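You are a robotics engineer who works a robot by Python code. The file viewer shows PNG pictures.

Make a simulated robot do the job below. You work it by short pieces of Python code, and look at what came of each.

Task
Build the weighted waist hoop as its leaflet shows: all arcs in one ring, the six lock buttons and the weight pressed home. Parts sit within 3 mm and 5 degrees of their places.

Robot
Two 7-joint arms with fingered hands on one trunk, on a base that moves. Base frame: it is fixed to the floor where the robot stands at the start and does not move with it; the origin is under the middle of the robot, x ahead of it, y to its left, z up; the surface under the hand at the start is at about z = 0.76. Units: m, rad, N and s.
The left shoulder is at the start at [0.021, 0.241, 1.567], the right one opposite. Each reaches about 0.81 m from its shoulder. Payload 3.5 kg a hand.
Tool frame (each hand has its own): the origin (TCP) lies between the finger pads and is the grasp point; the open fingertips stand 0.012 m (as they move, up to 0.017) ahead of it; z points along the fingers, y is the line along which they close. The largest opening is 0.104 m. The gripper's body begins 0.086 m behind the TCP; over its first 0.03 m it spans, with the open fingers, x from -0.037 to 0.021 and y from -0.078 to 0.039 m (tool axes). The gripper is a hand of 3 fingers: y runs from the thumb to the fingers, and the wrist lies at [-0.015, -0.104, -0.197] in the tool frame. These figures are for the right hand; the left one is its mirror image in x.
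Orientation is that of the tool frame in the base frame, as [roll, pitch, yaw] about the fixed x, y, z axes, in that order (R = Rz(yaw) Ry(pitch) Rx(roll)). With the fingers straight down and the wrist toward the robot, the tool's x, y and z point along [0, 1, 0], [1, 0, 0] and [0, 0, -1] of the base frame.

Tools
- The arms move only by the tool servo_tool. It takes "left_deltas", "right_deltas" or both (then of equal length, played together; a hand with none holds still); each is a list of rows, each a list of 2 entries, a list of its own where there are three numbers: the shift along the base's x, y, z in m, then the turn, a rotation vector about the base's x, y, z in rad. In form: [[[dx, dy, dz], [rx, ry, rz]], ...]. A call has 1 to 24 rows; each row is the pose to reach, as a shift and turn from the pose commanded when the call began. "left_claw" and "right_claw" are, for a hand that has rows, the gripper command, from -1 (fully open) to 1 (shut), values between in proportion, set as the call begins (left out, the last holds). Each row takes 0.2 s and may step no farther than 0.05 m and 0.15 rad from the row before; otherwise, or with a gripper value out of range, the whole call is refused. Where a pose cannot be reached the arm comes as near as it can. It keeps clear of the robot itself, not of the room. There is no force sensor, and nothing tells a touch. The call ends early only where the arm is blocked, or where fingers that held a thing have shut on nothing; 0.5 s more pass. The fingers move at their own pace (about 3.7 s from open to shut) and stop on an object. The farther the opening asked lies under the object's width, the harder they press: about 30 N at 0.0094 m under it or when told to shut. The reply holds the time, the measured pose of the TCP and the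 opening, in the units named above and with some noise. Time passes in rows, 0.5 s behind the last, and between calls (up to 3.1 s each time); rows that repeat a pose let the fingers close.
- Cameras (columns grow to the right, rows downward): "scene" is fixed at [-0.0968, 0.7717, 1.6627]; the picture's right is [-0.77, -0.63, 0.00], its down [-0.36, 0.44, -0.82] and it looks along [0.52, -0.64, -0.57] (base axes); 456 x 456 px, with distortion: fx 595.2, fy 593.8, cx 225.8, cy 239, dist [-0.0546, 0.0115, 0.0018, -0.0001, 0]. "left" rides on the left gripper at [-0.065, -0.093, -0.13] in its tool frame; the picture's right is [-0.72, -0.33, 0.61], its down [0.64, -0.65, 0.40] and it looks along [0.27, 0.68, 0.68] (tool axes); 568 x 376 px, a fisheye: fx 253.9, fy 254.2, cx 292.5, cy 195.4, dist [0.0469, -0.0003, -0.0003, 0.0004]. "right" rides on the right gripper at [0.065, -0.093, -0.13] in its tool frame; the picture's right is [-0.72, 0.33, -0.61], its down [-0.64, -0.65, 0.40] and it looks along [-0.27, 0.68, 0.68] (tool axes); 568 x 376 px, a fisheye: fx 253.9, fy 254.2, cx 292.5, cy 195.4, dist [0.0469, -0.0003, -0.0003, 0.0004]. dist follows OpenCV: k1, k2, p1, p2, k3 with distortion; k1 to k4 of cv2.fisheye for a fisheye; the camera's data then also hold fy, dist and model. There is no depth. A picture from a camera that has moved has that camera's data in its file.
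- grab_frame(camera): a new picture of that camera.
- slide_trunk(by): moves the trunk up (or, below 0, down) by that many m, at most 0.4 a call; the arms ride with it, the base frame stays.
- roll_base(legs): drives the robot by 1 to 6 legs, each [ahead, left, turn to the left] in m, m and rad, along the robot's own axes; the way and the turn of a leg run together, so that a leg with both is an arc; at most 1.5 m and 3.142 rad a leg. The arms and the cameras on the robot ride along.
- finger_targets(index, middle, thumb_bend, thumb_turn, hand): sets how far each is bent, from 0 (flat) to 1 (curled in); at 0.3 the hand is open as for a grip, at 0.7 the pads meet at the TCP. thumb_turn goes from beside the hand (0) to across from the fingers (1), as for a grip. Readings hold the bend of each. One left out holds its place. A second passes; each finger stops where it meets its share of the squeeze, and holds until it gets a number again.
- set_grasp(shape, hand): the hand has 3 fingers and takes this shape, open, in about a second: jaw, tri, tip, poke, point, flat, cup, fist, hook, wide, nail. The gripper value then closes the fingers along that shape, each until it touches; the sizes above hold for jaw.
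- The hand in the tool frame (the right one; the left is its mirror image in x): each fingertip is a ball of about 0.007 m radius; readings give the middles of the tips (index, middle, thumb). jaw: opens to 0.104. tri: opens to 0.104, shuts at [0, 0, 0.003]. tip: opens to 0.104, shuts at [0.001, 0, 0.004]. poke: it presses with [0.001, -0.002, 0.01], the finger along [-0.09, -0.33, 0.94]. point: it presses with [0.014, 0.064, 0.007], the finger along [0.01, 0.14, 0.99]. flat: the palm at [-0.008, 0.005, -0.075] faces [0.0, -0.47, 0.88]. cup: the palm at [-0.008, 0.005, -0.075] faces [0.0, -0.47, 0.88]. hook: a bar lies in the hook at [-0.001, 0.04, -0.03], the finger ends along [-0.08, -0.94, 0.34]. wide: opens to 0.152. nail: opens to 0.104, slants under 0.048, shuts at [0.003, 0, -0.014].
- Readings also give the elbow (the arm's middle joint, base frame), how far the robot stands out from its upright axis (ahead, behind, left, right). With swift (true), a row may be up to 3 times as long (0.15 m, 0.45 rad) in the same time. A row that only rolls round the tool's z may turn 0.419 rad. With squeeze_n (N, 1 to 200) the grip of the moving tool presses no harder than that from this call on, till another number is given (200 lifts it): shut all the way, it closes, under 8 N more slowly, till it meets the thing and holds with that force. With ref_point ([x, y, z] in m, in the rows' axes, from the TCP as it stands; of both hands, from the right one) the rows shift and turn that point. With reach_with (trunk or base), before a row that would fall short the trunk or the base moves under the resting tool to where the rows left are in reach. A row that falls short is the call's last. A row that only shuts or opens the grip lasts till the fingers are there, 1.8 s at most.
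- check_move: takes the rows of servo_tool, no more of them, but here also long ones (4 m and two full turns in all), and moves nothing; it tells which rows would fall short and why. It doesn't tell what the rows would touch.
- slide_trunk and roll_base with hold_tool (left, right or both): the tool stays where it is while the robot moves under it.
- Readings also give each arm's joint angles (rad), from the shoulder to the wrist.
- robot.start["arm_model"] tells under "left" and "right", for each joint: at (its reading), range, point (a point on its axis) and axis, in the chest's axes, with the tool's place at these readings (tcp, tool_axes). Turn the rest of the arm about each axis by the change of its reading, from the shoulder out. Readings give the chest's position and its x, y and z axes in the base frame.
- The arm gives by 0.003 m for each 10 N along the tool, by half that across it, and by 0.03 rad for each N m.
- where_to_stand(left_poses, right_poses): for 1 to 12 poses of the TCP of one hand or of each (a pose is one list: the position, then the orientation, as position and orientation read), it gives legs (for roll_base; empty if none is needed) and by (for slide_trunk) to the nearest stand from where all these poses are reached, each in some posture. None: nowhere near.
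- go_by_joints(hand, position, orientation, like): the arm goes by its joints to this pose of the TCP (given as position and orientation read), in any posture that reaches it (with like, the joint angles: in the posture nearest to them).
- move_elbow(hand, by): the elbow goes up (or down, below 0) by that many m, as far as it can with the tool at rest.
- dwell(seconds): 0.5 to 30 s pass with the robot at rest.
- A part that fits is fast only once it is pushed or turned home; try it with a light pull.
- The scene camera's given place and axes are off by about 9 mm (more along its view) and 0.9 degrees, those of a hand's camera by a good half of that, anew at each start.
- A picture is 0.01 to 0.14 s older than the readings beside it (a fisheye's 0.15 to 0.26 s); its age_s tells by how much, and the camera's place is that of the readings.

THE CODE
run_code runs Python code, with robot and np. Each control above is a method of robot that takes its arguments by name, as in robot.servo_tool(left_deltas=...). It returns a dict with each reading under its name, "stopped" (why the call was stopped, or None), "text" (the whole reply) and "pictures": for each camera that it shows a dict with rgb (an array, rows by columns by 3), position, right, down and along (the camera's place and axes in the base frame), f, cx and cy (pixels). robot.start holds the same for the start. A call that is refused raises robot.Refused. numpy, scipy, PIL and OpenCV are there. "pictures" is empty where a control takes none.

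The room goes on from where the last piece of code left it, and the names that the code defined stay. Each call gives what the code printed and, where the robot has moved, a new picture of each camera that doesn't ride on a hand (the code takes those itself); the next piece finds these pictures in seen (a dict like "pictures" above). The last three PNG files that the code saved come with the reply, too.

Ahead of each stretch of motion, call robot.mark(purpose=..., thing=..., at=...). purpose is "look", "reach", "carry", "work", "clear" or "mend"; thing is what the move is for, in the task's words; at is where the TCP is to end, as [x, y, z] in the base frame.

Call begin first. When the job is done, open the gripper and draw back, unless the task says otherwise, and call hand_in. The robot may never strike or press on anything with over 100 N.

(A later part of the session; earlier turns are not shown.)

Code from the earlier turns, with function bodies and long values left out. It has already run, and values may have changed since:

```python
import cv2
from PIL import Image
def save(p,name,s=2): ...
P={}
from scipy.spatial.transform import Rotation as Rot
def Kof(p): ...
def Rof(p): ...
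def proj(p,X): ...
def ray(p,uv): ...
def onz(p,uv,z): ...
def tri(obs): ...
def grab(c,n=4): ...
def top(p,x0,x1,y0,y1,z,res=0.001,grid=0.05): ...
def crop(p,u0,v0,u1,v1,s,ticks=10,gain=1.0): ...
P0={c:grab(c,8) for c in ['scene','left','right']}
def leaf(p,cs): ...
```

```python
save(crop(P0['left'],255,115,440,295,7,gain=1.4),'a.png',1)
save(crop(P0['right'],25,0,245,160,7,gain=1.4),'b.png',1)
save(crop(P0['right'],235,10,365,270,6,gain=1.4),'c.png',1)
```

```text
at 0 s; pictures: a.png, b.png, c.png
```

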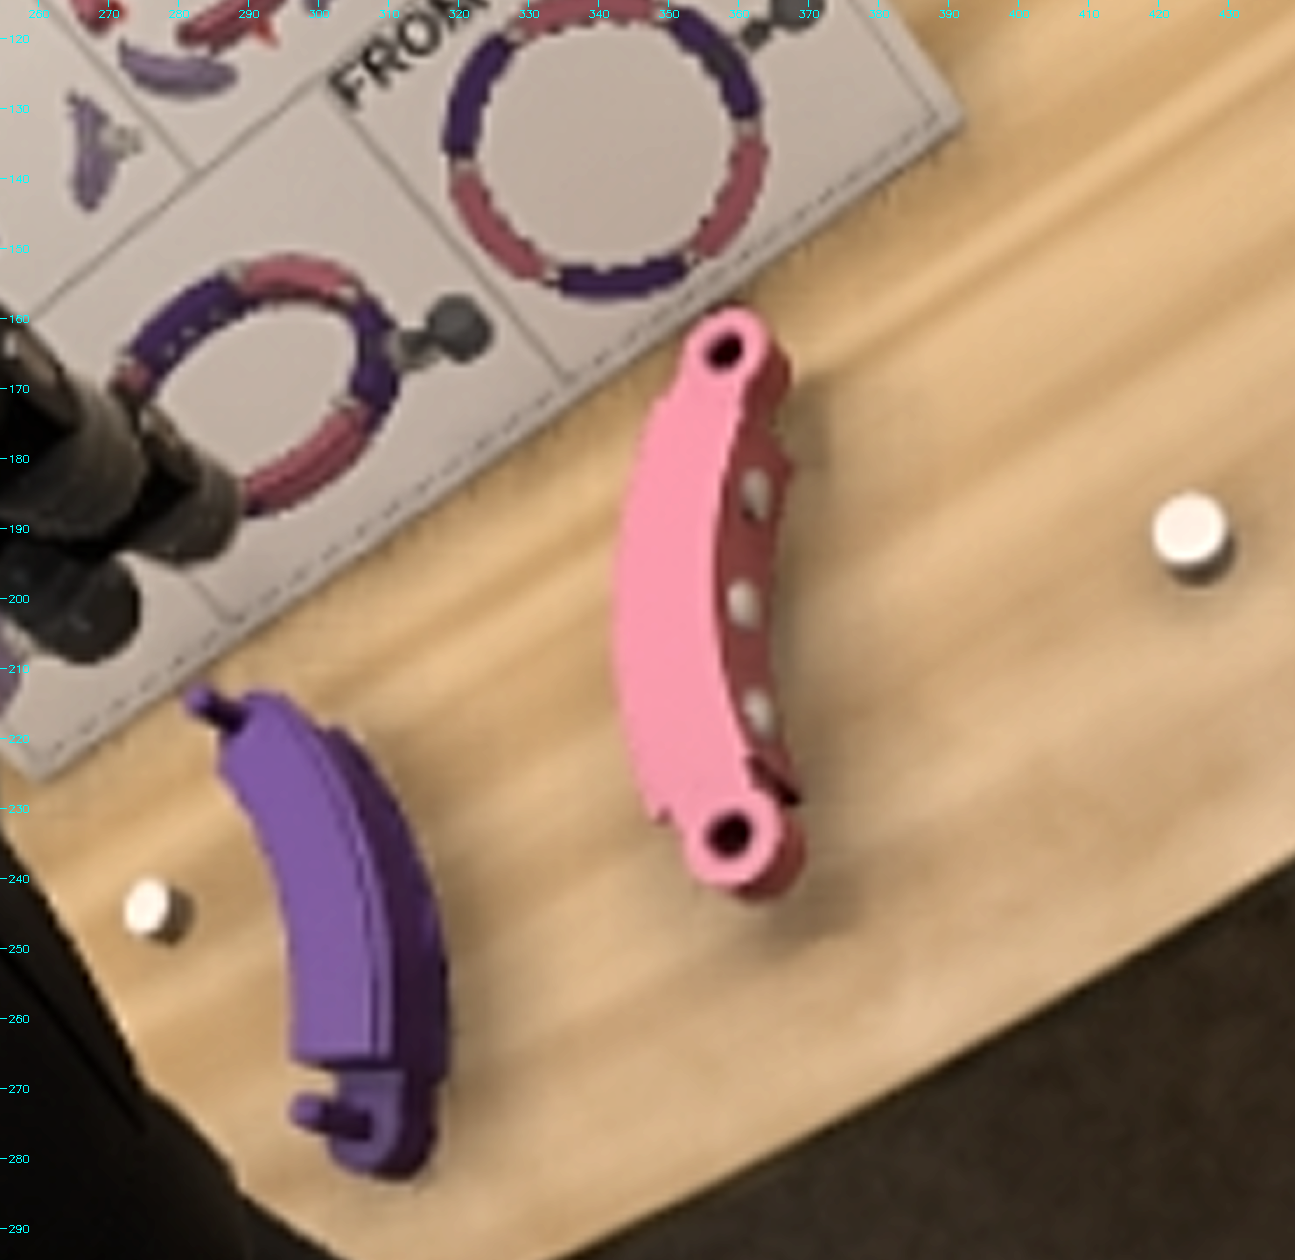

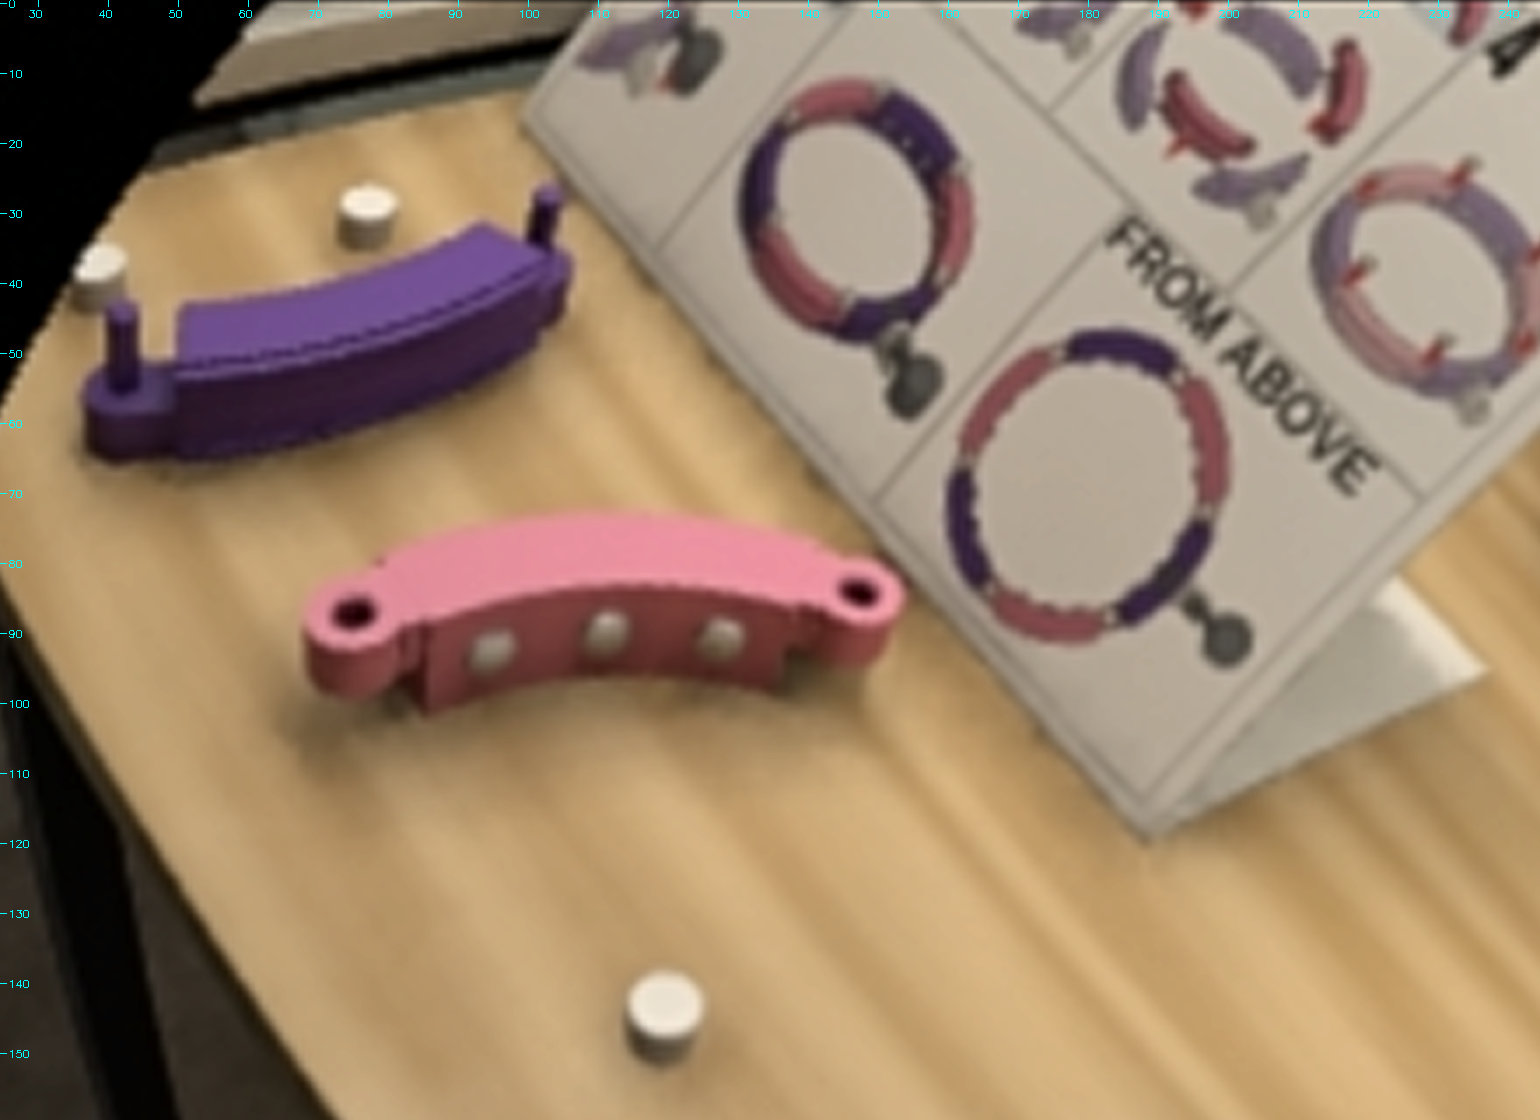

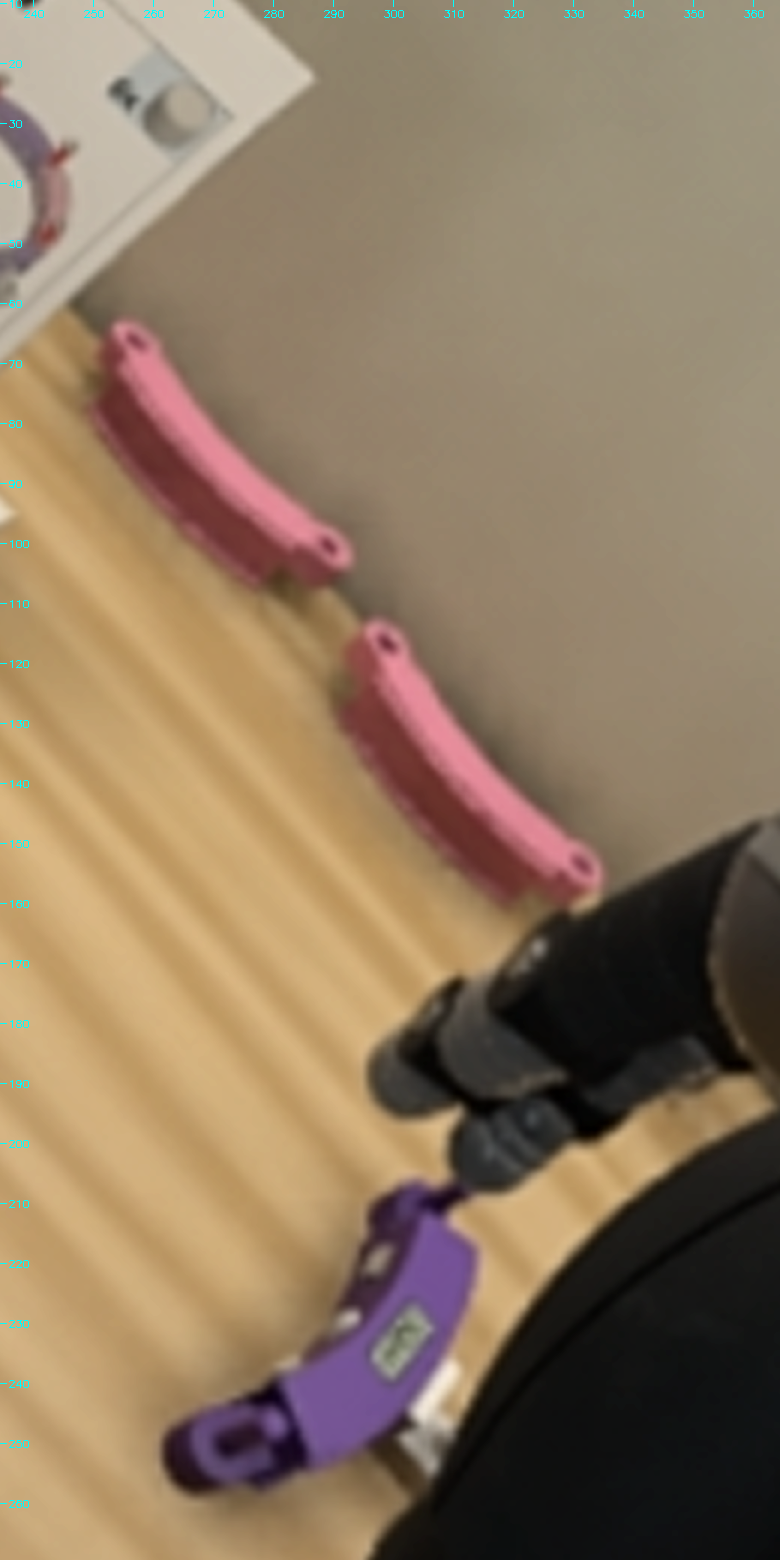

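```python
from scipy.optimize import least_squares
def px(x,y,u0,v0,s): return np.array([u0+(x+.5)/s-.5,v0+(y+.5)/s-.5])
S1=lambda x,y:px(x,y,160,255,8); S2=lambda x,y:px(x,y,230,135,7); S0=lambda x,y:px(x,y,0,0,2.5)
L1=lambda x,y:px(x,y,255,115,7); L2=lambda x,y:px(x-700,y,420,0,7); L0=lambda x,y:px(x,y,0,0,2)
R1=lambda x,y:px(x,y,25,0,7); R2=lambda x,y:px(x,y,235,10,6)
obs={
'k1far':dict(scene=S1(764,145),left=L1(724,350),right=R1(857,593)),
'k1near':dict(scene=S1(961,475),left=L1(731,834),right=R1(354,613)),
'b1':dict(scene=S1(1257,284),left=L1(1190,530),right=R1(665,1004)),
'b2':dict(scene=S1(120,716),left=L1(148,907),right=R1(367,203)),
'b3':dict(scene=S1(336,949),right=R1(97,263)),
'Bfar':dict(scene=S1(215,440),left=L1(199,700),right=R1(548,194)),
'Bnear':dict(scene=S1(598,740),left=L1(306,1112),right=R1(120,311)),
'lBR':dict(scene=S1(884,30),left=L1(966,122),right=R1(1148,840)),
'lBL':dict(scene=S0(333,842),left=L1(42,782),right=R1(520,125)),
'lTR':dict(scene=S0(577,361),left=L0(616,46),right=R2(316,77)),
'lg1':dict(scene=S1(505,214),left=L1(573,383),right=R1(873,503)),
'lg2':dict(scene=S1(104,449),left=L1(231,621),right=R1(657,250)),
'k3r':dict(scene=S2(287,209),left=L0(834,26),right=R2(580,862)),
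'k3l':dict(left=L0(759,78),right=R2(387,641)),
'k2r':dict(left=L0(724,96),right=R2(328,546)),
'Anear':dict(left=L2(1459,395),right=R2(271,1423)),
'Adisp':dict(left=L2(1334,277),right=R2(402,1342),scene=S0(909,493)),
}
def corr(p,d):
    q=dict(p); R=Rof(p); R2_=Rot.from_rotvec(d[3:6]).as_matrix().T@R
    q['position']=p['position']+d[:3]@R; q['right'],q['down'],q['along']=R2_; return q
names=list(obs); cams=['scene','left','right']
X0=np.array([tri([(P0[c],uv) for c,uv in obs[n].items()])[0] for n in names])
def res(x):
    r=[]; C={c:corr(P0[c],x[6*i:6*i+6]) for i,c in enumerate(cams)}; X=x[18:].reshape(-1,3)
    for n,Xn in zip(names,X):
        for c,uv in obs[n].items(): r+=list((proj(C[c],Xn)-uv)/0.3)
    r+=list(x[:6]/np.array([.006,.006,.01,.01,.01,.01]))+list(x[6:18]/np.tile([.003,.003,.004,.006,.006,.006],2))
    return np.array(r)
s=least_squares(res,np.r_[np.zeros(18),X0.ravel()],loss='soft_l1')
np.set_printoptions(precision=4,suppress=True,linewidth=160)
print(s.x[:18].reshape(3,6),np.sqrt(np.mean(s.fun**2)))
XX=dict(zip(names,s.x[18:].reshape(-1,3)))
for n in names: print(n,XX[n])
print(np.linalg.norm(XX['k1far']-XX['k1near']),np.linalg.norm(XX['Bfar']-XX['Bnear']),np.linalg.norm(XX['k3r']-XX['k3l']),np.linalg.norm(XX['lBR']-XX['lBL']),np.linalg.norm(XX['lBR']-XX['lTR']))
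CAL={c:s.x[6*i:6*i+6] for i,c in enumerate(cams)}
C0={c:corr(P0[c],CAL[c]) for c in cams}
print('Afar',onz(C0['left'],L2(1136,192),XX['Bfar'][2]))
print('k2l',onz(C0['right'],R2(136,340),XX['k1far'][2]))
for u in [(185,650),(234,662),(205,704)]: print('btn',onz(C0['scene'],S0(*u),XX['b1'][2]))
print('lTL',onz(C0['scene'],S0(198,516),XX['lTR'][2]))
print('lbase',onz(C0['scene'],S0(215,739),.762),onz(C0['right'],R1(1487,670),.762))
print('table back',onz(C0['scene'],[S0(115,662),S0(230,611),S2(100,275),S2(390,150)],.76))
print('table front',onz(C0['scene'],[S0(520,1037),S0(965,716)],.76))
print('weight',onz(C0['scene'],S2(455,195),.76),onz(C0['scene'],S2(455,255),.76))
```

```text
[[ 0.0002  0.0032 -0.     -0.0052 -0.0045 -0.0031]
 [ 0.0014 -0.0001  0.0054 -0.0027 -0.004   0.0024]
 [ 0.0013 -0.0008 -0.0156 -0.0022  0.0021  0.0018]] 0.7283277933425556
k1far [ 0.5373 -0.1029  0.808 ]
k1near [ 0.4124 -0.0244  0.8071]
b1 [ 0.4077 -0.1663  0.7838]
b2 [0.5404 0.1645 0.7818]
b3 [0.4462 0.1878 0.7808]
Bfar [0.5668 0.0978 0.8155]
Bnear [0.4197 0.1187 0.815 ]
lBR [ 0.5733 -0.2115  0.7716]
lBL [0.6313 0.197  0.7704]
lTR [ 0.7165 -0.2315  1.0316]
lg1 [ 0.596  -0.0573  0.7801]
lg2 [0.6175 0.0907 0.7801]
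k3r [ 0.8181 -0.5512  0.8118]
k3l [ 0.8364 -0.4059  0.8133]
k2r [ 0.8632 -0.3529  0.8133]
Anear [ 0.4374 -0.5189  0.8217]
Adisp [ 0.5056 -0.5565  0.813 ]
0.14749724704052214 0.14858154427635503 0.14647556029835745 0.412656719935001 0.2974394587812244
Afar [ 0.588  -0.5607  0.8155]
k2l [ 0.8943 -0.2069  0.808 ]
btn [0.929  0.1143 0.7838]
btn [0.8766 0.0962 0.7838]
btn [0.8475 0.1559 0.7838]
lTL [0.7733 0.18   1.0316]
lbase [0.8231 0.1678 0.762 ] [ 0.7744 -0.2339  0.762 ]
table back [[ 0.9952  0.1539  0.76  ]
 [ 0.9744  0.0232  0.76  ]
 [ 0.902  -0.5277  0.76  ]
 [ 0.8722 -0.7112  0.76  ]]
table front [[ 0.3828  0.2431  0.76  ]
 [ 0.3019 -0.3086  0.76  ]]
weight [ 0.823  -0.6929  0.76  ] [ 0.7903 -0.6446  0.76  ]
at 0 s; pictures: none, as the robot has not moved
```

```python
AM=robot.start['arm_model']
def Rz(a): return Rot.from_euler('z',a,degrees=True).as_matrix()
RD=np.array([[0,1,0],[1,0,0],[0,0,-1.]]).T
def ori(psi,tx=0,ty=0):
    # psi: heading of tool y; tx>0 brings wrist over the TCP; ty: roll about closing axis
    return Rz(psi)@RD@Rot.from_euler('y',ty,degrees=True).as_matrix()@Rot.from_euler('x',tx,degrees=True).as_matrix()
def rpy(R): return list(Rot.from_matrix(R).as_euler('xyz'))
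print(ori(0,28)@np.array([-0.015,-0.104,-0.197]))
def pose(p,R): return [float(a) for a in list(p)+rpy(R)]
tests={'ringR':dict(right_poses=[pose([0.55+0.15*np.cos(np.radians(t)),-0.415+0.15*np.sin(np.radians(t)),0.79],ori(s)) for t,s in [(14,14),(134,-46),(-46,-46),(74,74),(194,14)]]),
'backL':dict(left_poses=[pose([0.89,-0.05,0.79],ori(-8,25))]),
'btnL':dict(left_poses=[pose([0.929,0.114,0.77],ori(-98,0))]),
'BL':dict(left_poses=[pose([0.49,0.09,0.79],ori(-98,0))]),
'BR':dict(right_poses=[pose([0.49,0.09,0.79],ori(82,0))]),
'k2':dict(right_poses=[pose([0.86,-0.28,0.79],ori(-10,0))]),
}
for k,v in tests.items():
    r=robot.where_to_stand(**v); print(k,r['text'] if r else r)
r=robot.check_move(right_deltas=[[[0.2,0,-0.25],[0,0,0]]]); print(r['text'])
```

```text
[ 0.0007 -0.015   0.2228]
ringR legs: [[0.225, 0.0, 0.0]]
by: -0.3
backL legs: [[0.225, 0.0, 0.0], [0.0, 0.0, -1.047]]
by: -0.4
btnL legs: [[0.225, 0.0, 0.0], [0.0, 0.0, -1.047]]
by: -0.4
BL legs: []
by: -0.5
BR legs: []
by: -0.5
k2 legs: [[0.15, 0.0, 0.0], [0.0, 0.0, 0.262]]
by: -0.5
right hand would fall short: row 1 (row 1: the arm is stretched; short by 0.121 m and 0.0 rad; the last pose is in reach with the trunk moved by -0.2 m; with reach_with the robot looks for a place from which the rows are in reach)
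right fingertips at the last pose, as now bent (base frame): [[0.544, -0.407, 0.806], [0.545, -0.424, 0.805], [0.427, -0.413, 0.807]]
at 0 s; pictures: scene
```

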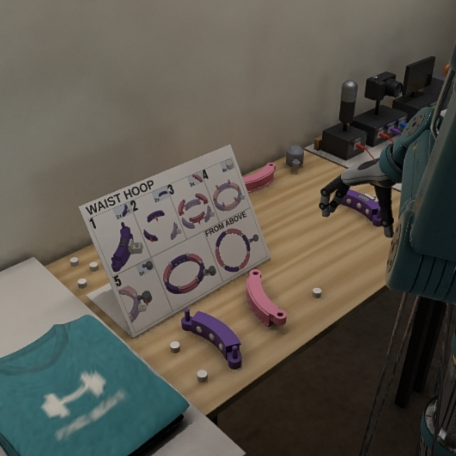

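```python
save(crop(P0['scene'],300,0,456,456,3,gain=2.2,ticks=20),'a.png',1)
save(np.hstack([crop(P0['left'],400,226,568,376,4,gain=2.2,ticks=20),crop(P0['right'],0,210,168,360,4,gain=2.2,ticks=20)]),'b.png',1)
p=C0['scene']
for uv in [(388,283),(403,165),(403,295),(362,455),(417,297),(440,110)]:
    d=ray(p,uv)[0]
    print(uv,[p['position']+d*(y-p['position'][1])/d[1] for y in (0.26,0.12,0.05,0)])
print(proj(p,[[0.0581,0.2314,1.2683],[0.177,-0.024,1.285],[0,0,.76],[0,0,1.1],[0,0,.3]]))
```

```text
(388, 283) [array([0.0897, 0.26  , 1.2387]), array([0.141 , 0.12  , 1.1237]), array([0.1666, 0.05  , 1.0662]), array([0.1849, 0.    , 1.0251])]
(403, 165) [array([0.0983, 0.26  , 1.3847]), array([0.1518, 0.12  , 1.3096]), array([0.1786, 0.05  , 1.272 ]), array([0.1978, 0.    , 1.2451])]
(403, 295) [array([0.0701, 0.26  , 1.2316]), array([0.116 , 0.12  , 1.1147]), array([0.139 , 0.05  , 1.0563]), array([0.1554, 0.    , 1.0145])]
(362, 455) [array([0.0761, 0.26  , 0.9322]), array([0.1236, 0.12  , 0.7336]), array([0.1474, 0.05  , 0.6343]), array([0.1644, 0.    , 0.5634])]
(417, 297) [array([0.0545, 0.26  , 1.2372]), array([0.0961, 0.12  , 1.1218]), array([0.117 , 0.05  , 1.0641]), array([0.1318, 0.    , 1.0229])]
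(440, 110) [array([0.0734, 0.26  , 1.4496]), array([0.1202, 0.12  , 1.3922]), array([0.1436, 0.05  , 1.3634]), array([0.1603, 0.    , 1.3429])]
[[430.339  260.9068]
 [427.8195 139.2531]
 [457.4501 438.5164]
 [510.0996 294.1044]
 [410.0409 564.1868]]
at 0 s; pictures: a.png, b.png
```

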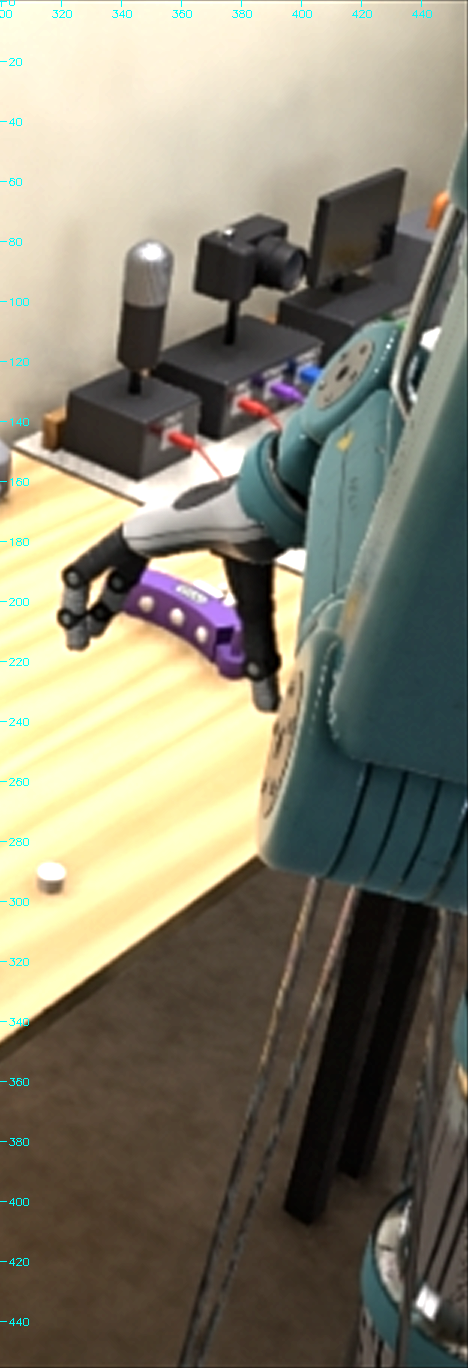

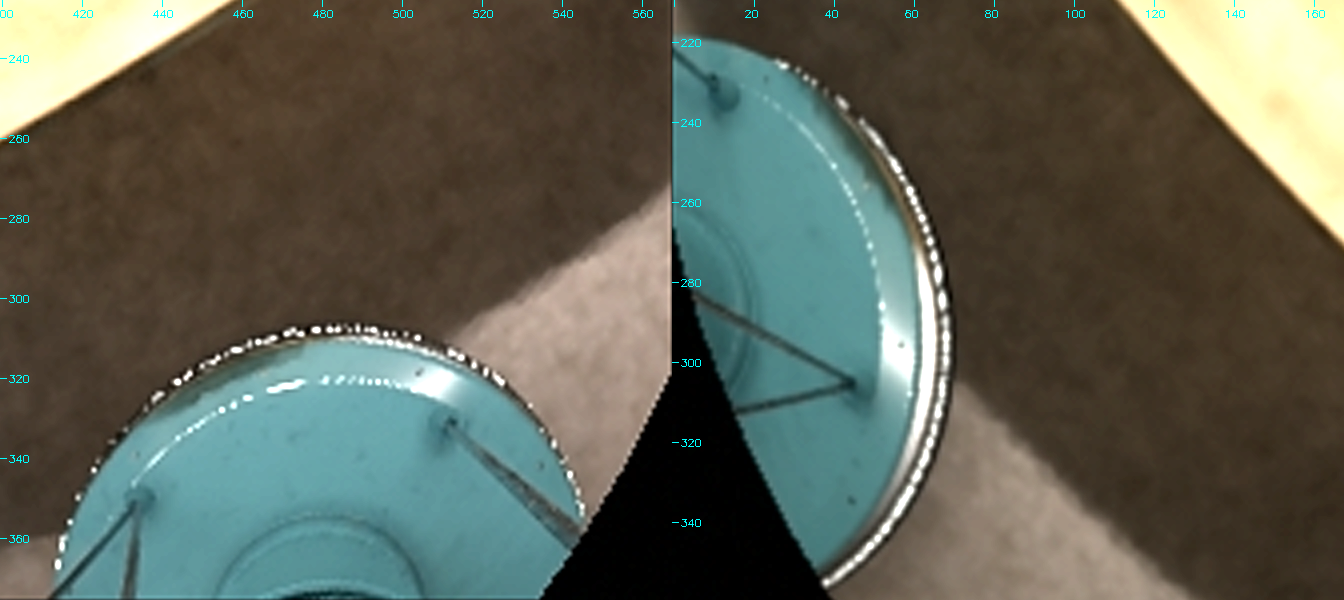

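```python
import time
def zero_model(h):
    m=AM[h]; pts=np.array(m['point']); ax=np.array(m['axis']); ax/=np.linalg.norm(ax,axis=1)[:,None]
    R=np.eye(3); t=np.zeros(3); P_=[];A_=[]
    for i in range(7):
        P_.append(R@pts[i]+t); A_.append(R@ax[i])
        Ri=Rot.from_rotvec(ax[i]*(-m['at'][i])).as_matrix(); ti=pts[i]-Ri@pts[i]
        t=R@ti+t; R=R@Ri
    return np.array(P_),np.array(A_),R@np.array(m['tcp'])+t,R@np.array(m['tool_axes']).T
ZM={h:zero_model(h) for h in ['left','right']}
for h in ZM:
    for a in ZM[h]: print(a)
TA=np.radians(-8.0); eu=np.array([np.cos(TA),np.sin(TA),0]); ev=np.array([-np.sin(TA),np.cos(TA),0]); ez=np.array([0,0,1.])
def uvz(p): p=np.asarray(p); return np.stack([p@eu,p@ev,p[...,2]],-1)
def W(u,v,z): return u*eu+v*ev+z*ez
print(uvz(onz(C0['right'],[L0(365,660),L0(398,690)],0)),uvz(onz(C0['left'],[L0(782,617),L0(765,686),L0(1102,420)],0)))
print('left table',uvz(onz(C0['scene'],[S0(612,1132),S0(85,642)],.775)), uvz(onz(C0['left'],[L0(540,740),L0(528,650)],.775)))
print('right table',uvz(onz(C0['right'],[L0(595,748),L0(660,600),L0(900,748)],.76)))
print('front',uvz(onz(C0['right'],[L0(590,742),L0(200,400),L0(45,155)],.765)))
t=time.time(); r=robot.grab_frame(camera='left'); print(time.time()-t, r.keys(), r['text'])
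```

```text
[[ 0.02    0.1735  0.    ]
 [ 0.02    0.2405  0.    ]
 [ 0.02    0.2405 -0.0905]
 [ 0.0488  0.2405 -0.3016]
 [ 0.02    0.2405 -0.3907]
 [ 0.0201  0.2405 -0.58  ]
 [ 0.0201  0.2405 -0.635 ]]
[[ 0.     -1.      0.    ]
 [ 1.      0.      0.    ]
 [-0.0001  0.0001  1.    ]
 [-0.     -1.      0.0001]
 [-0.0001  0.0001  1.    ]
 [ 0.0001 -1.      0.    ]
 [-0.0002  0.0001  1.    ]]
[-0.0151  0.2253 -0.8005]
[[-0.      0.7988 -0.6017]
 [ 1.      0.      0.    ]
 [ 0.     -0.6017 -0.7988]]
[[ 0.02   -0.1735  0.    ]
 [ 0.02   -0.2405  0.    ]
 [ 0.02   -0.2405 -0.0905]
 [ 0.0487 -0.2404 -0.3016]
 [ 0.02   -0.2405 -0.3908]
 [ 0.02   -0.2405 -0.5801]
 [ 0.02   -0.2405 -0.6351]]
[[ 0.     -1.      0.    ]
 [-1.      0.      0.    ]
 [-0.0001  0.0001 -1.    ]
 [-0.     -1.     -0.    ]
 [-0.      0.0001 -1.    ]
 [-0.0001 -1.     -0.0001]
 [ 0.      0.     -1.    ]]
[-0.0153 -0.2254 -0.8004]
[[ 0.0001  0.7986 -0.6018]
 [ 1.     -0.      0.    ]
 [ 0.     -0.6018 -0.7986]]
[[ 0.3852 -0.5895  0.    ]
 [ 0.3784 -0.6924  0.    ]] [[ 0.3949  0.2515  0.    ]
 [ 0.2595  0.3498  0.    ]
 [ 0.3907 -0.6042  0.    ]]
left table [[0.2324 0.3081 0.775 ]
 [0.9949 0.3048 0.775 ]] [[0.2387 0.3355 0.775 ]
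 [0.3417 0.3269 0.775 ]]
right table [[ 0.3465 -0.6614  0.76  ]
 [ 0.5409 -0.6589  0.76  ]
 [ 0.6633 -1.458   0.76  ]]
front [[ 0.3476 -0.6484  0.765 ]
 [ 0.3391 -0.1691  0.765 ]
 [ 0.345   0.1571  0.765 ]]
0.6845579147338867 dict_keys(['stopped', 'text', 'taken', 'pictures']) taken
at 0 s; pictures: none, as the robot has not moved
```

```python
src=r'''
LIM=np.array(AM['left']['range']); R0T=np.array([[0,0.7987,-0.6017],[1,0,0],[0,-0.6017,-0.7987]])
def rx(a):
    a=np.asarray(a,float); c,s=np.cos(a),np.sin(a); o=np.ones_like(a); z=0*o
    return np.stack([np.stack([o,z,z],-1),np.stack([z,c,-s],-1),np.stack([z,s,c],-1)],-2)
def ry(a):
    a=np.asarray(a,float); c,s=np.cos(a),np.sin(a); o=np.ones_like(a); z=0*o
    return np.stack([np.stack([c,z,s],-1),np.stack([z,o,z],-1),np.stack([-s,z,c],-1)],-2)
def rz(a):
    a=np.asarray(a,float); c,s=np.cos(a),np.sin(a); o=np.ones_like(a); z=0*o
    return np.stack([np.stack([c,-s,z],-1),np.stack([s,c,z],-1),np.stack([z,z,o],-1)],-2)
SG={'left':1,'right':-1}
E0=np.array([0.0288,0,-0.3016]); W0=np.array([-0.0288,0,-0.2784])
def WT(h): return -R0T.T@np.array([-0.0352,-0.0152*SG[h],-0.2204])
def fk(h,q,st):
    # st=(x,y,heading,zchest)
    g=SG[h]; Rb=rz(st[2]); S=np.array([st[0],st[1],st[3]])+Rb@np.array([0.02,0.2405*g,0])
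    R3=Rb@ry(-q[0])@rx(g*q[1])@rz(g*q[2]); E=S+R3@E0; R4=R3@ry(-q[3]); Wp=E+R4@W0
    R=R4@rz(g*q[4])@ry(-q[5])@rz(g*q[6])@R0T
    return Wp-R@WT(h),R,S,E,Wp
PHI=np.radians(np.arange(-180,180,4.))
def ik(h,p,R,st):
    g=SG[h]; Rb=rz(st[2]); S=np.array([st[0],st[1],st[3]])+Rb@np.array([0.02,0.2405*g,0])
    Wp=p+R@WT(h); w=Rb.T@(Wp-S); d=np.linalg.norm(w); a=np.linalg.norm(E0); b=np.linalg.norm(W0)
    c=(d*d-a*a-b*b)/(2*a*b)
    if abs(c)>=1: return None
    q4=np.arccos(c)+np.arctan2(.0288,.3016)+np.arctan2(.0288,.2784)
    w0=E0+ry(-q4)@W0; n0=w0/d; y0=np.array([0,1.,0]); F0=np.c_[n0,y0,np.cross(n0,y0)]
    n=w/d; y1=np.cross([0,0,1.],n); y1/=np.linalg.norm(y1)+1e-9; z1=np.cross(n,y1)
    Y=np.cos(PHI)[:,None]*y1+np.sin(PHI)[:,None]*z1
    F=np.stack([np.tile(n,(len(PHI),1)),Y,np.cross(n,Y)],-1); R3=F@F0.T
    out=[]
    for b1 in (0,1):
        q2=np.arcsin(np.clip(-R3[:,1,2],-1,1)); q1=np.arctan2(R3[:,0,2],R3[:,2,2]); q3=np.arctan2(R3[:,1,0],R3[:,1,1])
        if b1: q2=np.pi-q2; q1=q1+np.pi; q3=q3+np.pi
        M=np.swapaxes(R3@ry(-q4),1,2)@(Rb.T@R@R0T.T)
        for b2 in (0,1):
            q6=np.arccos(np.clip(M[:,2,2],-1,1)); q5=np.arctan2(M[:,1,2],M[:,0,2]); q7=np.arctan2(M[:,2,1],-M[:,2,0])
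            if b2: q6=-q6; q5=q5+np.pi; q7=q7+np.pi
            Q=np.c_[-q1,g*q2,g*q3,np.full(len(PHI),q4),g*q5,-q6,g*q7]; Q=(Q+np.pi)%(2*np.pi)-np.pi
            out.append(Q)
    Q=np.concatenate(out); E=np.tile(S+(R3@E0)@Rb.T,(4,1)); ph=np.tile(PHI,4)
    mg=np.minimum(Q-LIM[:,0],LIM[:,1]-Q); mg[:,3]=np.minimum(Q[:,3]-0.3,mg[:,3]); mg=mg.min(1)
    k=mg>0
    if not k.any(): return None
    return dict(Q=Q[k],E=E[k],S=S,W=Wp,mg=mg[k],phi=np.degrees(ph[k]))
LB=np.array([0.597,0.767]); LT=np.array([0.742,1.032]); LV=(-0.133,0.287); WALL=0.97; ZT=0.767
def d_leaf(Pw):
    q=uvz(Pw); a=np.stack([q[...,0],q[...,2]],-1)-LB; L=LT-LB
    t=np.clip(a@L/(L@L),0,1); d2=np.linalg.norm(a-t[...,None]*L,axis=-1)
    dv=np.maximum(0,np.maximum(LV[0]-q[...,1],q[...,1]-LV[1]))
    return np.hypot(d2,dv)
def d_env(Pw,table=True):
    q=uvz(Pw); d=np.minimum(d_leaf(Pw),WALL-q[...,0])
    if table: d=np.minimum(d,np.hypot(np.maximum(q[...,2]-ZT-0.05,0),np.maximum(0.34-q[...,0],0)))
    return d
def hand_spheres(h,op=0.05):
    g=-SG[h]; w=WT(h); ax=np.array([0,.6017,.7987])
    s=[(w,.05),(w+ax*.055,.04),(w+ax*.09,.038),(w+ax*.125,.033),(w+ax*.16,.028),([.065*g,-.093,-.13],.025),([.04*g,-.085,-.14],.025),
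       ([0,.035,-.075],.028),([0,op/2+.025,-.04],.02),([0,-op/2-.02,-.04],.015),([0,-.05,-.08],.022)]
    return np.array([a for a,b in s],float),np.array([b for a,b in s])
def hand_clear(h,p,R,op=0.05):
    c,r=hand_spheres(h,op); return (d_env(p+c@R.T,False)-r).min()
def arm_clear(s,st):
    t=np.linspace(0,1,9)[None,:,None]; E=s['E'][:,None]
    Fo=E+(s['W']-E)*t; U=s['S']+(E-s['S'])*t
    rf=np.array([.065,.055,.05,.045,.045,.045,.045,.045,.05])
    c=np.minimum((d_env(Fo)-rf).min(1),(d_env(U)-.065).min(1))
    body=(np.linalg.norm(Fo[...,:2]-np.array(st[:2]),axis=-1)-rf-0.11).min(1)
    return np.minimum(c,body+0.02)
def best(h,p,R,st,wc=10):
    s=ik(h,np.asarray(p,float),R,st)
    if s is None: return -1,None
    c=np.minimum(arm_clear(s,st),hand_clear(h,p,R)); sc=np.minimum(s['mg'],c*wc); i=np.argmax(sc+0.01*s['mg'])
    return sc[i],dict(q=s['Q'][i],E=s['E'][i],c=c[i],mg=s['mg'][i],phi=s['phi'][i])
def stand(u,v,hd,z): p=W(u,v,0); return (p[0],p[1],np.radians(hd),z)
'''
exec(src)
for h in ['left','right']:
    print(fk(h,robot.start[h+'_joint angles'],(0.0016,0,0,1.5675))[0],robot.start[h+'_position'],WT(h))
pC=W(0.885,0.05,0.79)
for h,hds in [('left',[-8,-38,-53,-68,-83,-98]),('right',[22,52,67,82])]:
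  for hd in hds:
    bb=[]
    for v in np.arange(-0.44,0.1,0.06):
        for z in (1.1,1.15,1.2,1.25,1.3):
            for tx in (10,15,20,25):
                for ty in (-30,-15,0,15,30):
                    sc,i=best(h,pC,ori(-8,tx,ty),stand(0.15,v,hd,z)); bb.append((round(sc,3),round(v,2),z,tx,ty,i))
    for tx in (10,15,20,25):
        b=max([x for x in bb if x[3]==tx],key=lambda x:x[0]); print(h,hd,b[:5],b[5] and (b[5]['q'].round(2),b[5]['phi']))
```

```text
[ 0.283  -0.0392  1.0882] [0.2817, -0.0393, 1.0873] [ 0.0152 -0.1045 -0.1972]
[ 0.2876 -0.4138  1.0602] [0.2867, -0.4138, 1.0592] [-0.0152 -0.1045 -0.1972]
left -8 (-1, np.float64(-0.44), 1.1, 10, -30) None
left -8 (-1, np.float64(-0.44), 1.1, 15, -30) None
left -8 (-1, np.float64(-0.44), 1.1, 20, -30) None
left -8 (-1, np.float64(-0.44), 1.1, 25, -30) None
left -38 (np.float64(-0.263), np.float64(-0.2), 1.15, 10, 0) (array([ 1.64,  0.42,  2.51,  0.84, -2.01, -0.56, -0.71]), np.float64(-144.0))
left -38 (np.float64(-0.233), np.float64(-0.14), 1.15, 15, 0) (array([ 1.59,  0.35,  2.53,  0.68, -2.27, -0.67, -0.35]), np.float64(-144.0))
left -38 (np.float64(-0.278), np.float64(-0.14), 1.1, 20, 0) (array([ 1.65,  0.39,  2.56,  0.55, -2.47, -0.88, -0.21]), np.float64(-148.0))
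left -38 (-1, np.float64(-0.44), 1.1, 25, -30) None
left -53 (np.float64(-0.092), np.float64(-0.08), 1.15, 10, 0) (array([-1.14,  2.34, -0.18,  1.25,  2.49, -0.18,  0.57]), np.float64(172.0))
left -53 (np.float64(0.017), np.float64(-0.14), 1.15, 15, 0) (array([-1.13,  2.16, -0.1 ,  1.11,  2.61, -0.37,  0.24]), np.float64(164.0))
left -53 (np.float64(-0.015), np.float64(-0.26), 1.15, 20, 15) (array([ 1.73,  0.8 ,  2.56,  0.87, -2.71, -0.54, -0.38]), np.float64(-152.0))
left -53 (np.float64(-0.064), np.float64(-0.26), 1.1, 25, 15) (array([1.84, 0.82, 2.53, 0.78, 0.26, 0.76, 2.87]), np.float64(-156.0))
left -68 (np.float64(0.026), np.float64(-0.02), 1.2, 10, 0) (array([-1.11,  2.09, -0.27,  1.34,  1.36, -0.11,  1.71]), np.float64(172.0))
left -68 (np.float64(0.038), np.float64(-0.26), 1.15, 15, 15) (array([-0.25,  1.84, -1.1 ,  1.16,  2.23, -0.32,  0.33]), np.float64(168.0))
left -68 (np.float64(-0.015), np.float64(-0.32), 1.1, 20, 15) (array([2.31, 1.21, 2.01, 0.94, 0.49, 0.57, 2.45]), np.float64(-156.0))
left -68 (np.float64(-0.064), np.float64(-0.32), 1.1, 25, 15) (array([1.91, 1.21, 2.13, 0.76, 0.7 , 0.79, 2.47]), np.float64(-140.0))
left -83 (np.float64(0.086), np.float64(-0.02), 1.25, 10, 0) (array([-1.02,  1.76, -0.54,  1.3 , -0.43, -0.11, -2.8 ]), np.float64(-180.0))
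left -83 (np.float64(0.038), np.float64(-0.26), 1.15, 15, 15) (array([ 2.19,  1.37,  1.8 ,  1.12, -1.77, -0.51, -1.31]), np.float64(-136.0))
left -83 (np.float64(-0.015), np.float64(-0.32), 1.1, 20, 30) (array([ 0.5 ,  1.9 , -2.16,  1.04,  2.44, -0.4 ,  0.09]), np.float64(-176.0))
left -83 (np.float64(-0.064), np.float64(-0.32), 1.1, 25, 30) (array([1.83, 1.39, 1.94, 0.89, 0.83, 0.61, 2.41]), np.float64(-124.0))
left -98 (np.float64(0.088), np.float64(0.04), 1.25, 10, 0) (array([-0.18,  1.67, -1.57,  1.31, -0.91, -0.2 , -2.16]), np.float64(-168.0))
left -98 (np.float64(0.038), np.float64(-0.2), 1.2, 15, 15) (array([ 2.1 ,  1.69,  1.79,  1.  , -1.61, -0.53, -1.32]), np.float64(-128.0))
left -98 (np.float64(-0.015), np.float64(-0.26), 1.2, 20, 30) (array([1.9 , 1.84, 2.25, 0.76, 0.33, 0.33, 2.69]), np.float64(-144.0))
left -98 (np.float64(-0.064), np.float64(-0.26), 1.1, 25, 30) (array([ 2.1 ,  1.62,  1.47,  0.91, -2.04, -0.68, -0.84]), np.float64(-112.0))
right 22 (np.float64(-0.277), np.float64(0.1), 1.15, 10, 0) (array([ 1.53,  0.52, -2.32,  0.7 ,  1.81, -0.7 ,  0.79]), np.float64(-132.0))
right 22 (np.float64(-0.292), np.float64(-0.02), 1.1, 15, 30) (array([ 1.17,  0.27, -0.04,  0.34,  0.55, -1.02,  0.26]), np.float64(-8.0))
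right 22 (np.float64(-0.288), np.float64(0.1), 1.1, 20, 15) (array([ 1.31,  0.22,  1.21,  0.38, -0.81, -1.2 , -0.07]), np.float64(64.0))
right 22 (-1, np.float64(-0.44), 1.1, 25, -30) None
right 52 (np.float64(0.019), np.float64(0.1), 1.2, 10, 0) (array([-1.12,  2.05, -0.15,  1.34,  1.4 , -0.22,  1.6 ]), np.float64(-164.0))
right 52 (np.float64(0.038), np.float64(-0.2), 1.1, 15, 30) (array([ 0.99,  1.01, -1.03,  1.  ,  1.23, -0.81,  1.11]), np.float64(-80.0))
right 52 (np.float64(-0.015), np.float64(-0.2), 1.1, 20, 30) (array([ 1.31,  1.  , -1.6 ,  0.85,  1.74, -0.7 ,  0.91]), np.float64(-100.0))
right 52 (np.float64(-0.064), np.float64(-0.2), 1.1, 25, 30) (array([ 1.34,  0.91, -1.69,  0.65,  2.03, -0.78,  0.66]), np.float64(-104.0))
right 67 (np.float64(0.087), np.float64(0.1), 1.25, 10, 0) (array([-1.03,  1.77, -0.47,  1.31,  0.14, -0.11,  2.9 ]), np.float64(-176.0))
right 67 (np.float64(0.038), np.float64(-0.32), 1.1, 15, 30) (array([ 1.22,  1.13, -1.51,  0.88,  1.47, -0.65,  1.24]), np.float64(-100.0))
right 67 (np.float64(-0.015), np.float64(-0.32), 1.1, 20, 30) (array([ 1.43,  1.06, -1.95,  0.72,  2.02, -0.61,  0.93]), np.float64(-116.00000000000001))
right 67 (np.float64(-0.064), np.float64(-0.32), 1.1, 25, 30) (array([ 1.34,  0.96, -1.8 ,  0.44,  2.21, -0.78,  0.64]), np.float64(-112.0))
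right 82 (np.float64(0.088), np.float64(-0.02), 1.25, 10, 0) (array([ 0.42,  1.67, -1.81,  1.32,  0.86, -0.2 ,  2.18]), np.float64(-168.0))
right 82 (np.float64(0.038), np.float64(-0.38), 1.1, 15, 30) (array([ 0.9 ,  1.39, -1.23,  0.92,  1.5 , -0.62,  1.28]), np.float64(-104.0))
right 82 (np.float64(-0.015), np.float64(-0.38), 1.1, 20, 30) (array([ 1.42,  1.33, -1.99,  0.77,  2.07, -0.57,  0.94]), np.float64(-119.99999999999999))
right 82 (np.float64(-0.064), np.float64(-0.38), 1.1, 25, 30) (array([ 1.4 ,  1.23, -2.1 ,  0.53,  2.5 , -0.69,  0.62]), np.float64(-128.0))
at 0 s; pictures: none, as the robot has not moved
```

```python
def wallview(p,u,res=0.003):
    vs=np.arange(0.5,-1.3,-res); zs=np.arange(1.5,0.7,-res); Z,V=np.meshgrid(zs,vs,indexing='ij')
    X=u*eu+V[...,None]*ev+Z[...,None]*ez; uv=proj(p,X).astype(np.float32)
    g=np.log(p['rgb'].astype(np.float32).mean(2)+5)
    im=cv2.remap(g,uv[...,0],uv[...,1],cv2.INTER_LINEAR)
    return cv2.GaussianBlur(im,(0,0),2)-cv2.GaussianBlur(im,(0,0),10),im
save(np.vstack([np.clip(128+wallview(C0[c],1.0)[0]*4000,0,255).astype(np.uint8) for c in cams]),'a.png',1.5)
def msk(im):
    g=np.hypot(cv2.Sobel(im,cv2.CV_32F,1,0),cv2.Sobel(im,cv2.CV_32F,0,1))
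    return cv2.erode(((g<0.15)&(im>3.5)).astype(np.uint8),np.ones((45,45)))>0
for u in np.arange(0.94,1.2,0.015):
    w={c:wallview(C0[c],u) for c in cams}; o=[]
    for a,b in [('scene','left'),('scene','right'),('left','right')]:
        m=msk(w[a][1])&msk(w[b][1]); o.append(np.corrcoef(w[a][0][m],w[b][0][m])[0,1])
    print(round(u,3),np.array(o))
```

```text
numpy/lib/_function_base_impl.py:571: RuntimeWarning: Mean of empty slice.
  avg = a.mean(axis, **keepdims_kw)
numpy/_core/_methods.py:136: RuntimeWarning: invalid value encountered in divide
  ret = um.true_divide(
numpy/lib/_function_base_impl.py:3057: RuntimeWarning: Degrees of freedom <= 0 for slice
  c = cov(x, y, rowvar, dtype=dtype)
numpy/lib/_function_base_impl.py:2914: RuntimeWarning: divide by zero encountered in divide
  c *= np.true_divide(1, fact)
numpy/lib/_function_base_impl.py:2914: RuntimeWarning: invalid value encountered in multiply
  c *= np.true_divide(1, fact)
0.94 [0.7285 0.4166    nan]
0.955 [0.804  0.6549    nan]
0.97 [0.7976 0.7344    nan]
0.985 [0.684  0.5823    nan]
1.0 [0.5007 0.3254    nan]
1.015 [0.2847 0.0693    nan]
1.03 [ 0.1074 -0.1213     nan]
1.045 [-0.0199 -0.2408     nan]
1.06 [-0.1343 -0.3052 -0.5309]
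1.075 [-0.2091 -0.3311 -0.2502]
1.09 [-0.2421 -0.3087  0.1492]
1.105 [-0.2279 -0.2281 -0.0541]
1.12 [-0.1886 -0.1174 -0.2057]
1.135 [-0.1567 -0.0094 -0.276 ]
1.15 [-0.1517  0.0619 -0.1983]
1.165 [-0.0956  0.0805  0.5217]
1.18 [0.008  0.0622 0.3902]
1.195 [0.1489 0.0331 0.4023]
at 0 s; pictures: a.png
```

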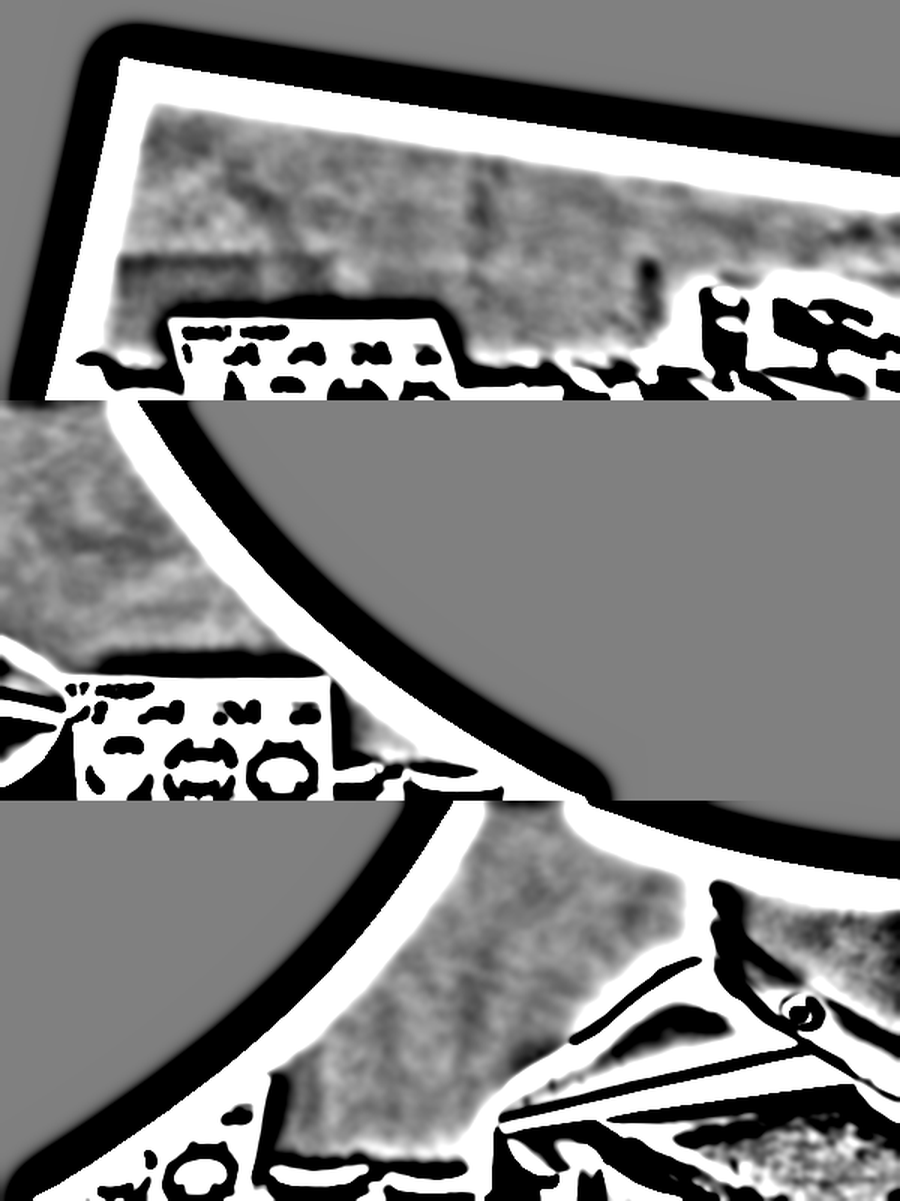

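```python
print(tri([(C0['left'],(511,332)),(C0['right'],(11,232))]))
for z in (0.2,0.25,0.3):
    print(z,onz(C0['left'],[(433,351),(511,332),(480,307),(480,354)],z),onz(C0['right'],[(11,232),(46,305)],z))
for tgt,ps in [((1.0,0,0.79),0),((1.1,0,0.79),0),((0.9,-0.3,0.79),0),((0.95,-0.3,0.79),0)]:
    r=robot.where_to_stand(left_poses=[pose(tgt,ori(ps))]); print(tgt,r and r['text'])
save(np.hstack([crop(P0['scene'],340,270,456,456,5,gain=2.5,ticks=20),np.vstack([crop(P0['left'],400,283,568,376,5,gain=2.2,ticks=20),crop(P0['right'],0,220,168,313,5,gain=2.2,ticks=20)])]),'a.png',1)
```

```text
(array([ 0.1519, -0.1387,  0.7638]), [array([ -5.12, -12.02]), array([-10.36,   7.1 ])])
0.2 [[ 0.1608  0.0879  0.2   ]
 [ 0.0591 -0.1735  0.2   ]
 [ 0.1971 -0.1344  0.2   ]
 [ 0.0597 -0.0467  0.2   ]] [[ 0.1577  0.1164  0.2   ]
 [ 0.0633 -0.1458  0.2   ]]
0.25 [[ 0.1622  0.0784  0.25  ]
 [ 0.0656 -0.1701  0.25  ]
 [ 0.1968 -0.1329  0.25  ]
 [ 0.0662 -0.0495  0.25  ]] [[ 0.159   0.0933  0.25  ]
 [ 0.0693 -0.1558  0.25  ]]
0.3 [[ 0.1637  0.0689  0.3   ]
 [ 0.0721 -0.1667  0.3   ]
 [ 0.1964 -0.1314  0.3   ]
 [ 0.0726 -0.0523  0.3   ]] [[ 0.1602  0.0702  0.3   ]
 [ 0.0752 -0.1657  0.3   ]]
(1.0, 0, 0.79) legs: [[0.225, 0.0, 0.0], [0.0, 0.0, -1.047]]
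by: -0.4
(1.1, 0, 0.79) legs: [[0.225, -0.075, 0.0], [0.0, 0.0, -1.047]]
by: -0.4
(0.9, -0.3, 0.79) legs: [[0.225, -0.3, 0.0], [0.0, 0.0, -0.524]]
by: -0.4
(0.95, -0.3, 0.79) legs: [[0.15, -0.15, 0.0], [0.0, 0.0, -1.047]]
by: -0.5
at 0 s; pictures: scene, a.png
```

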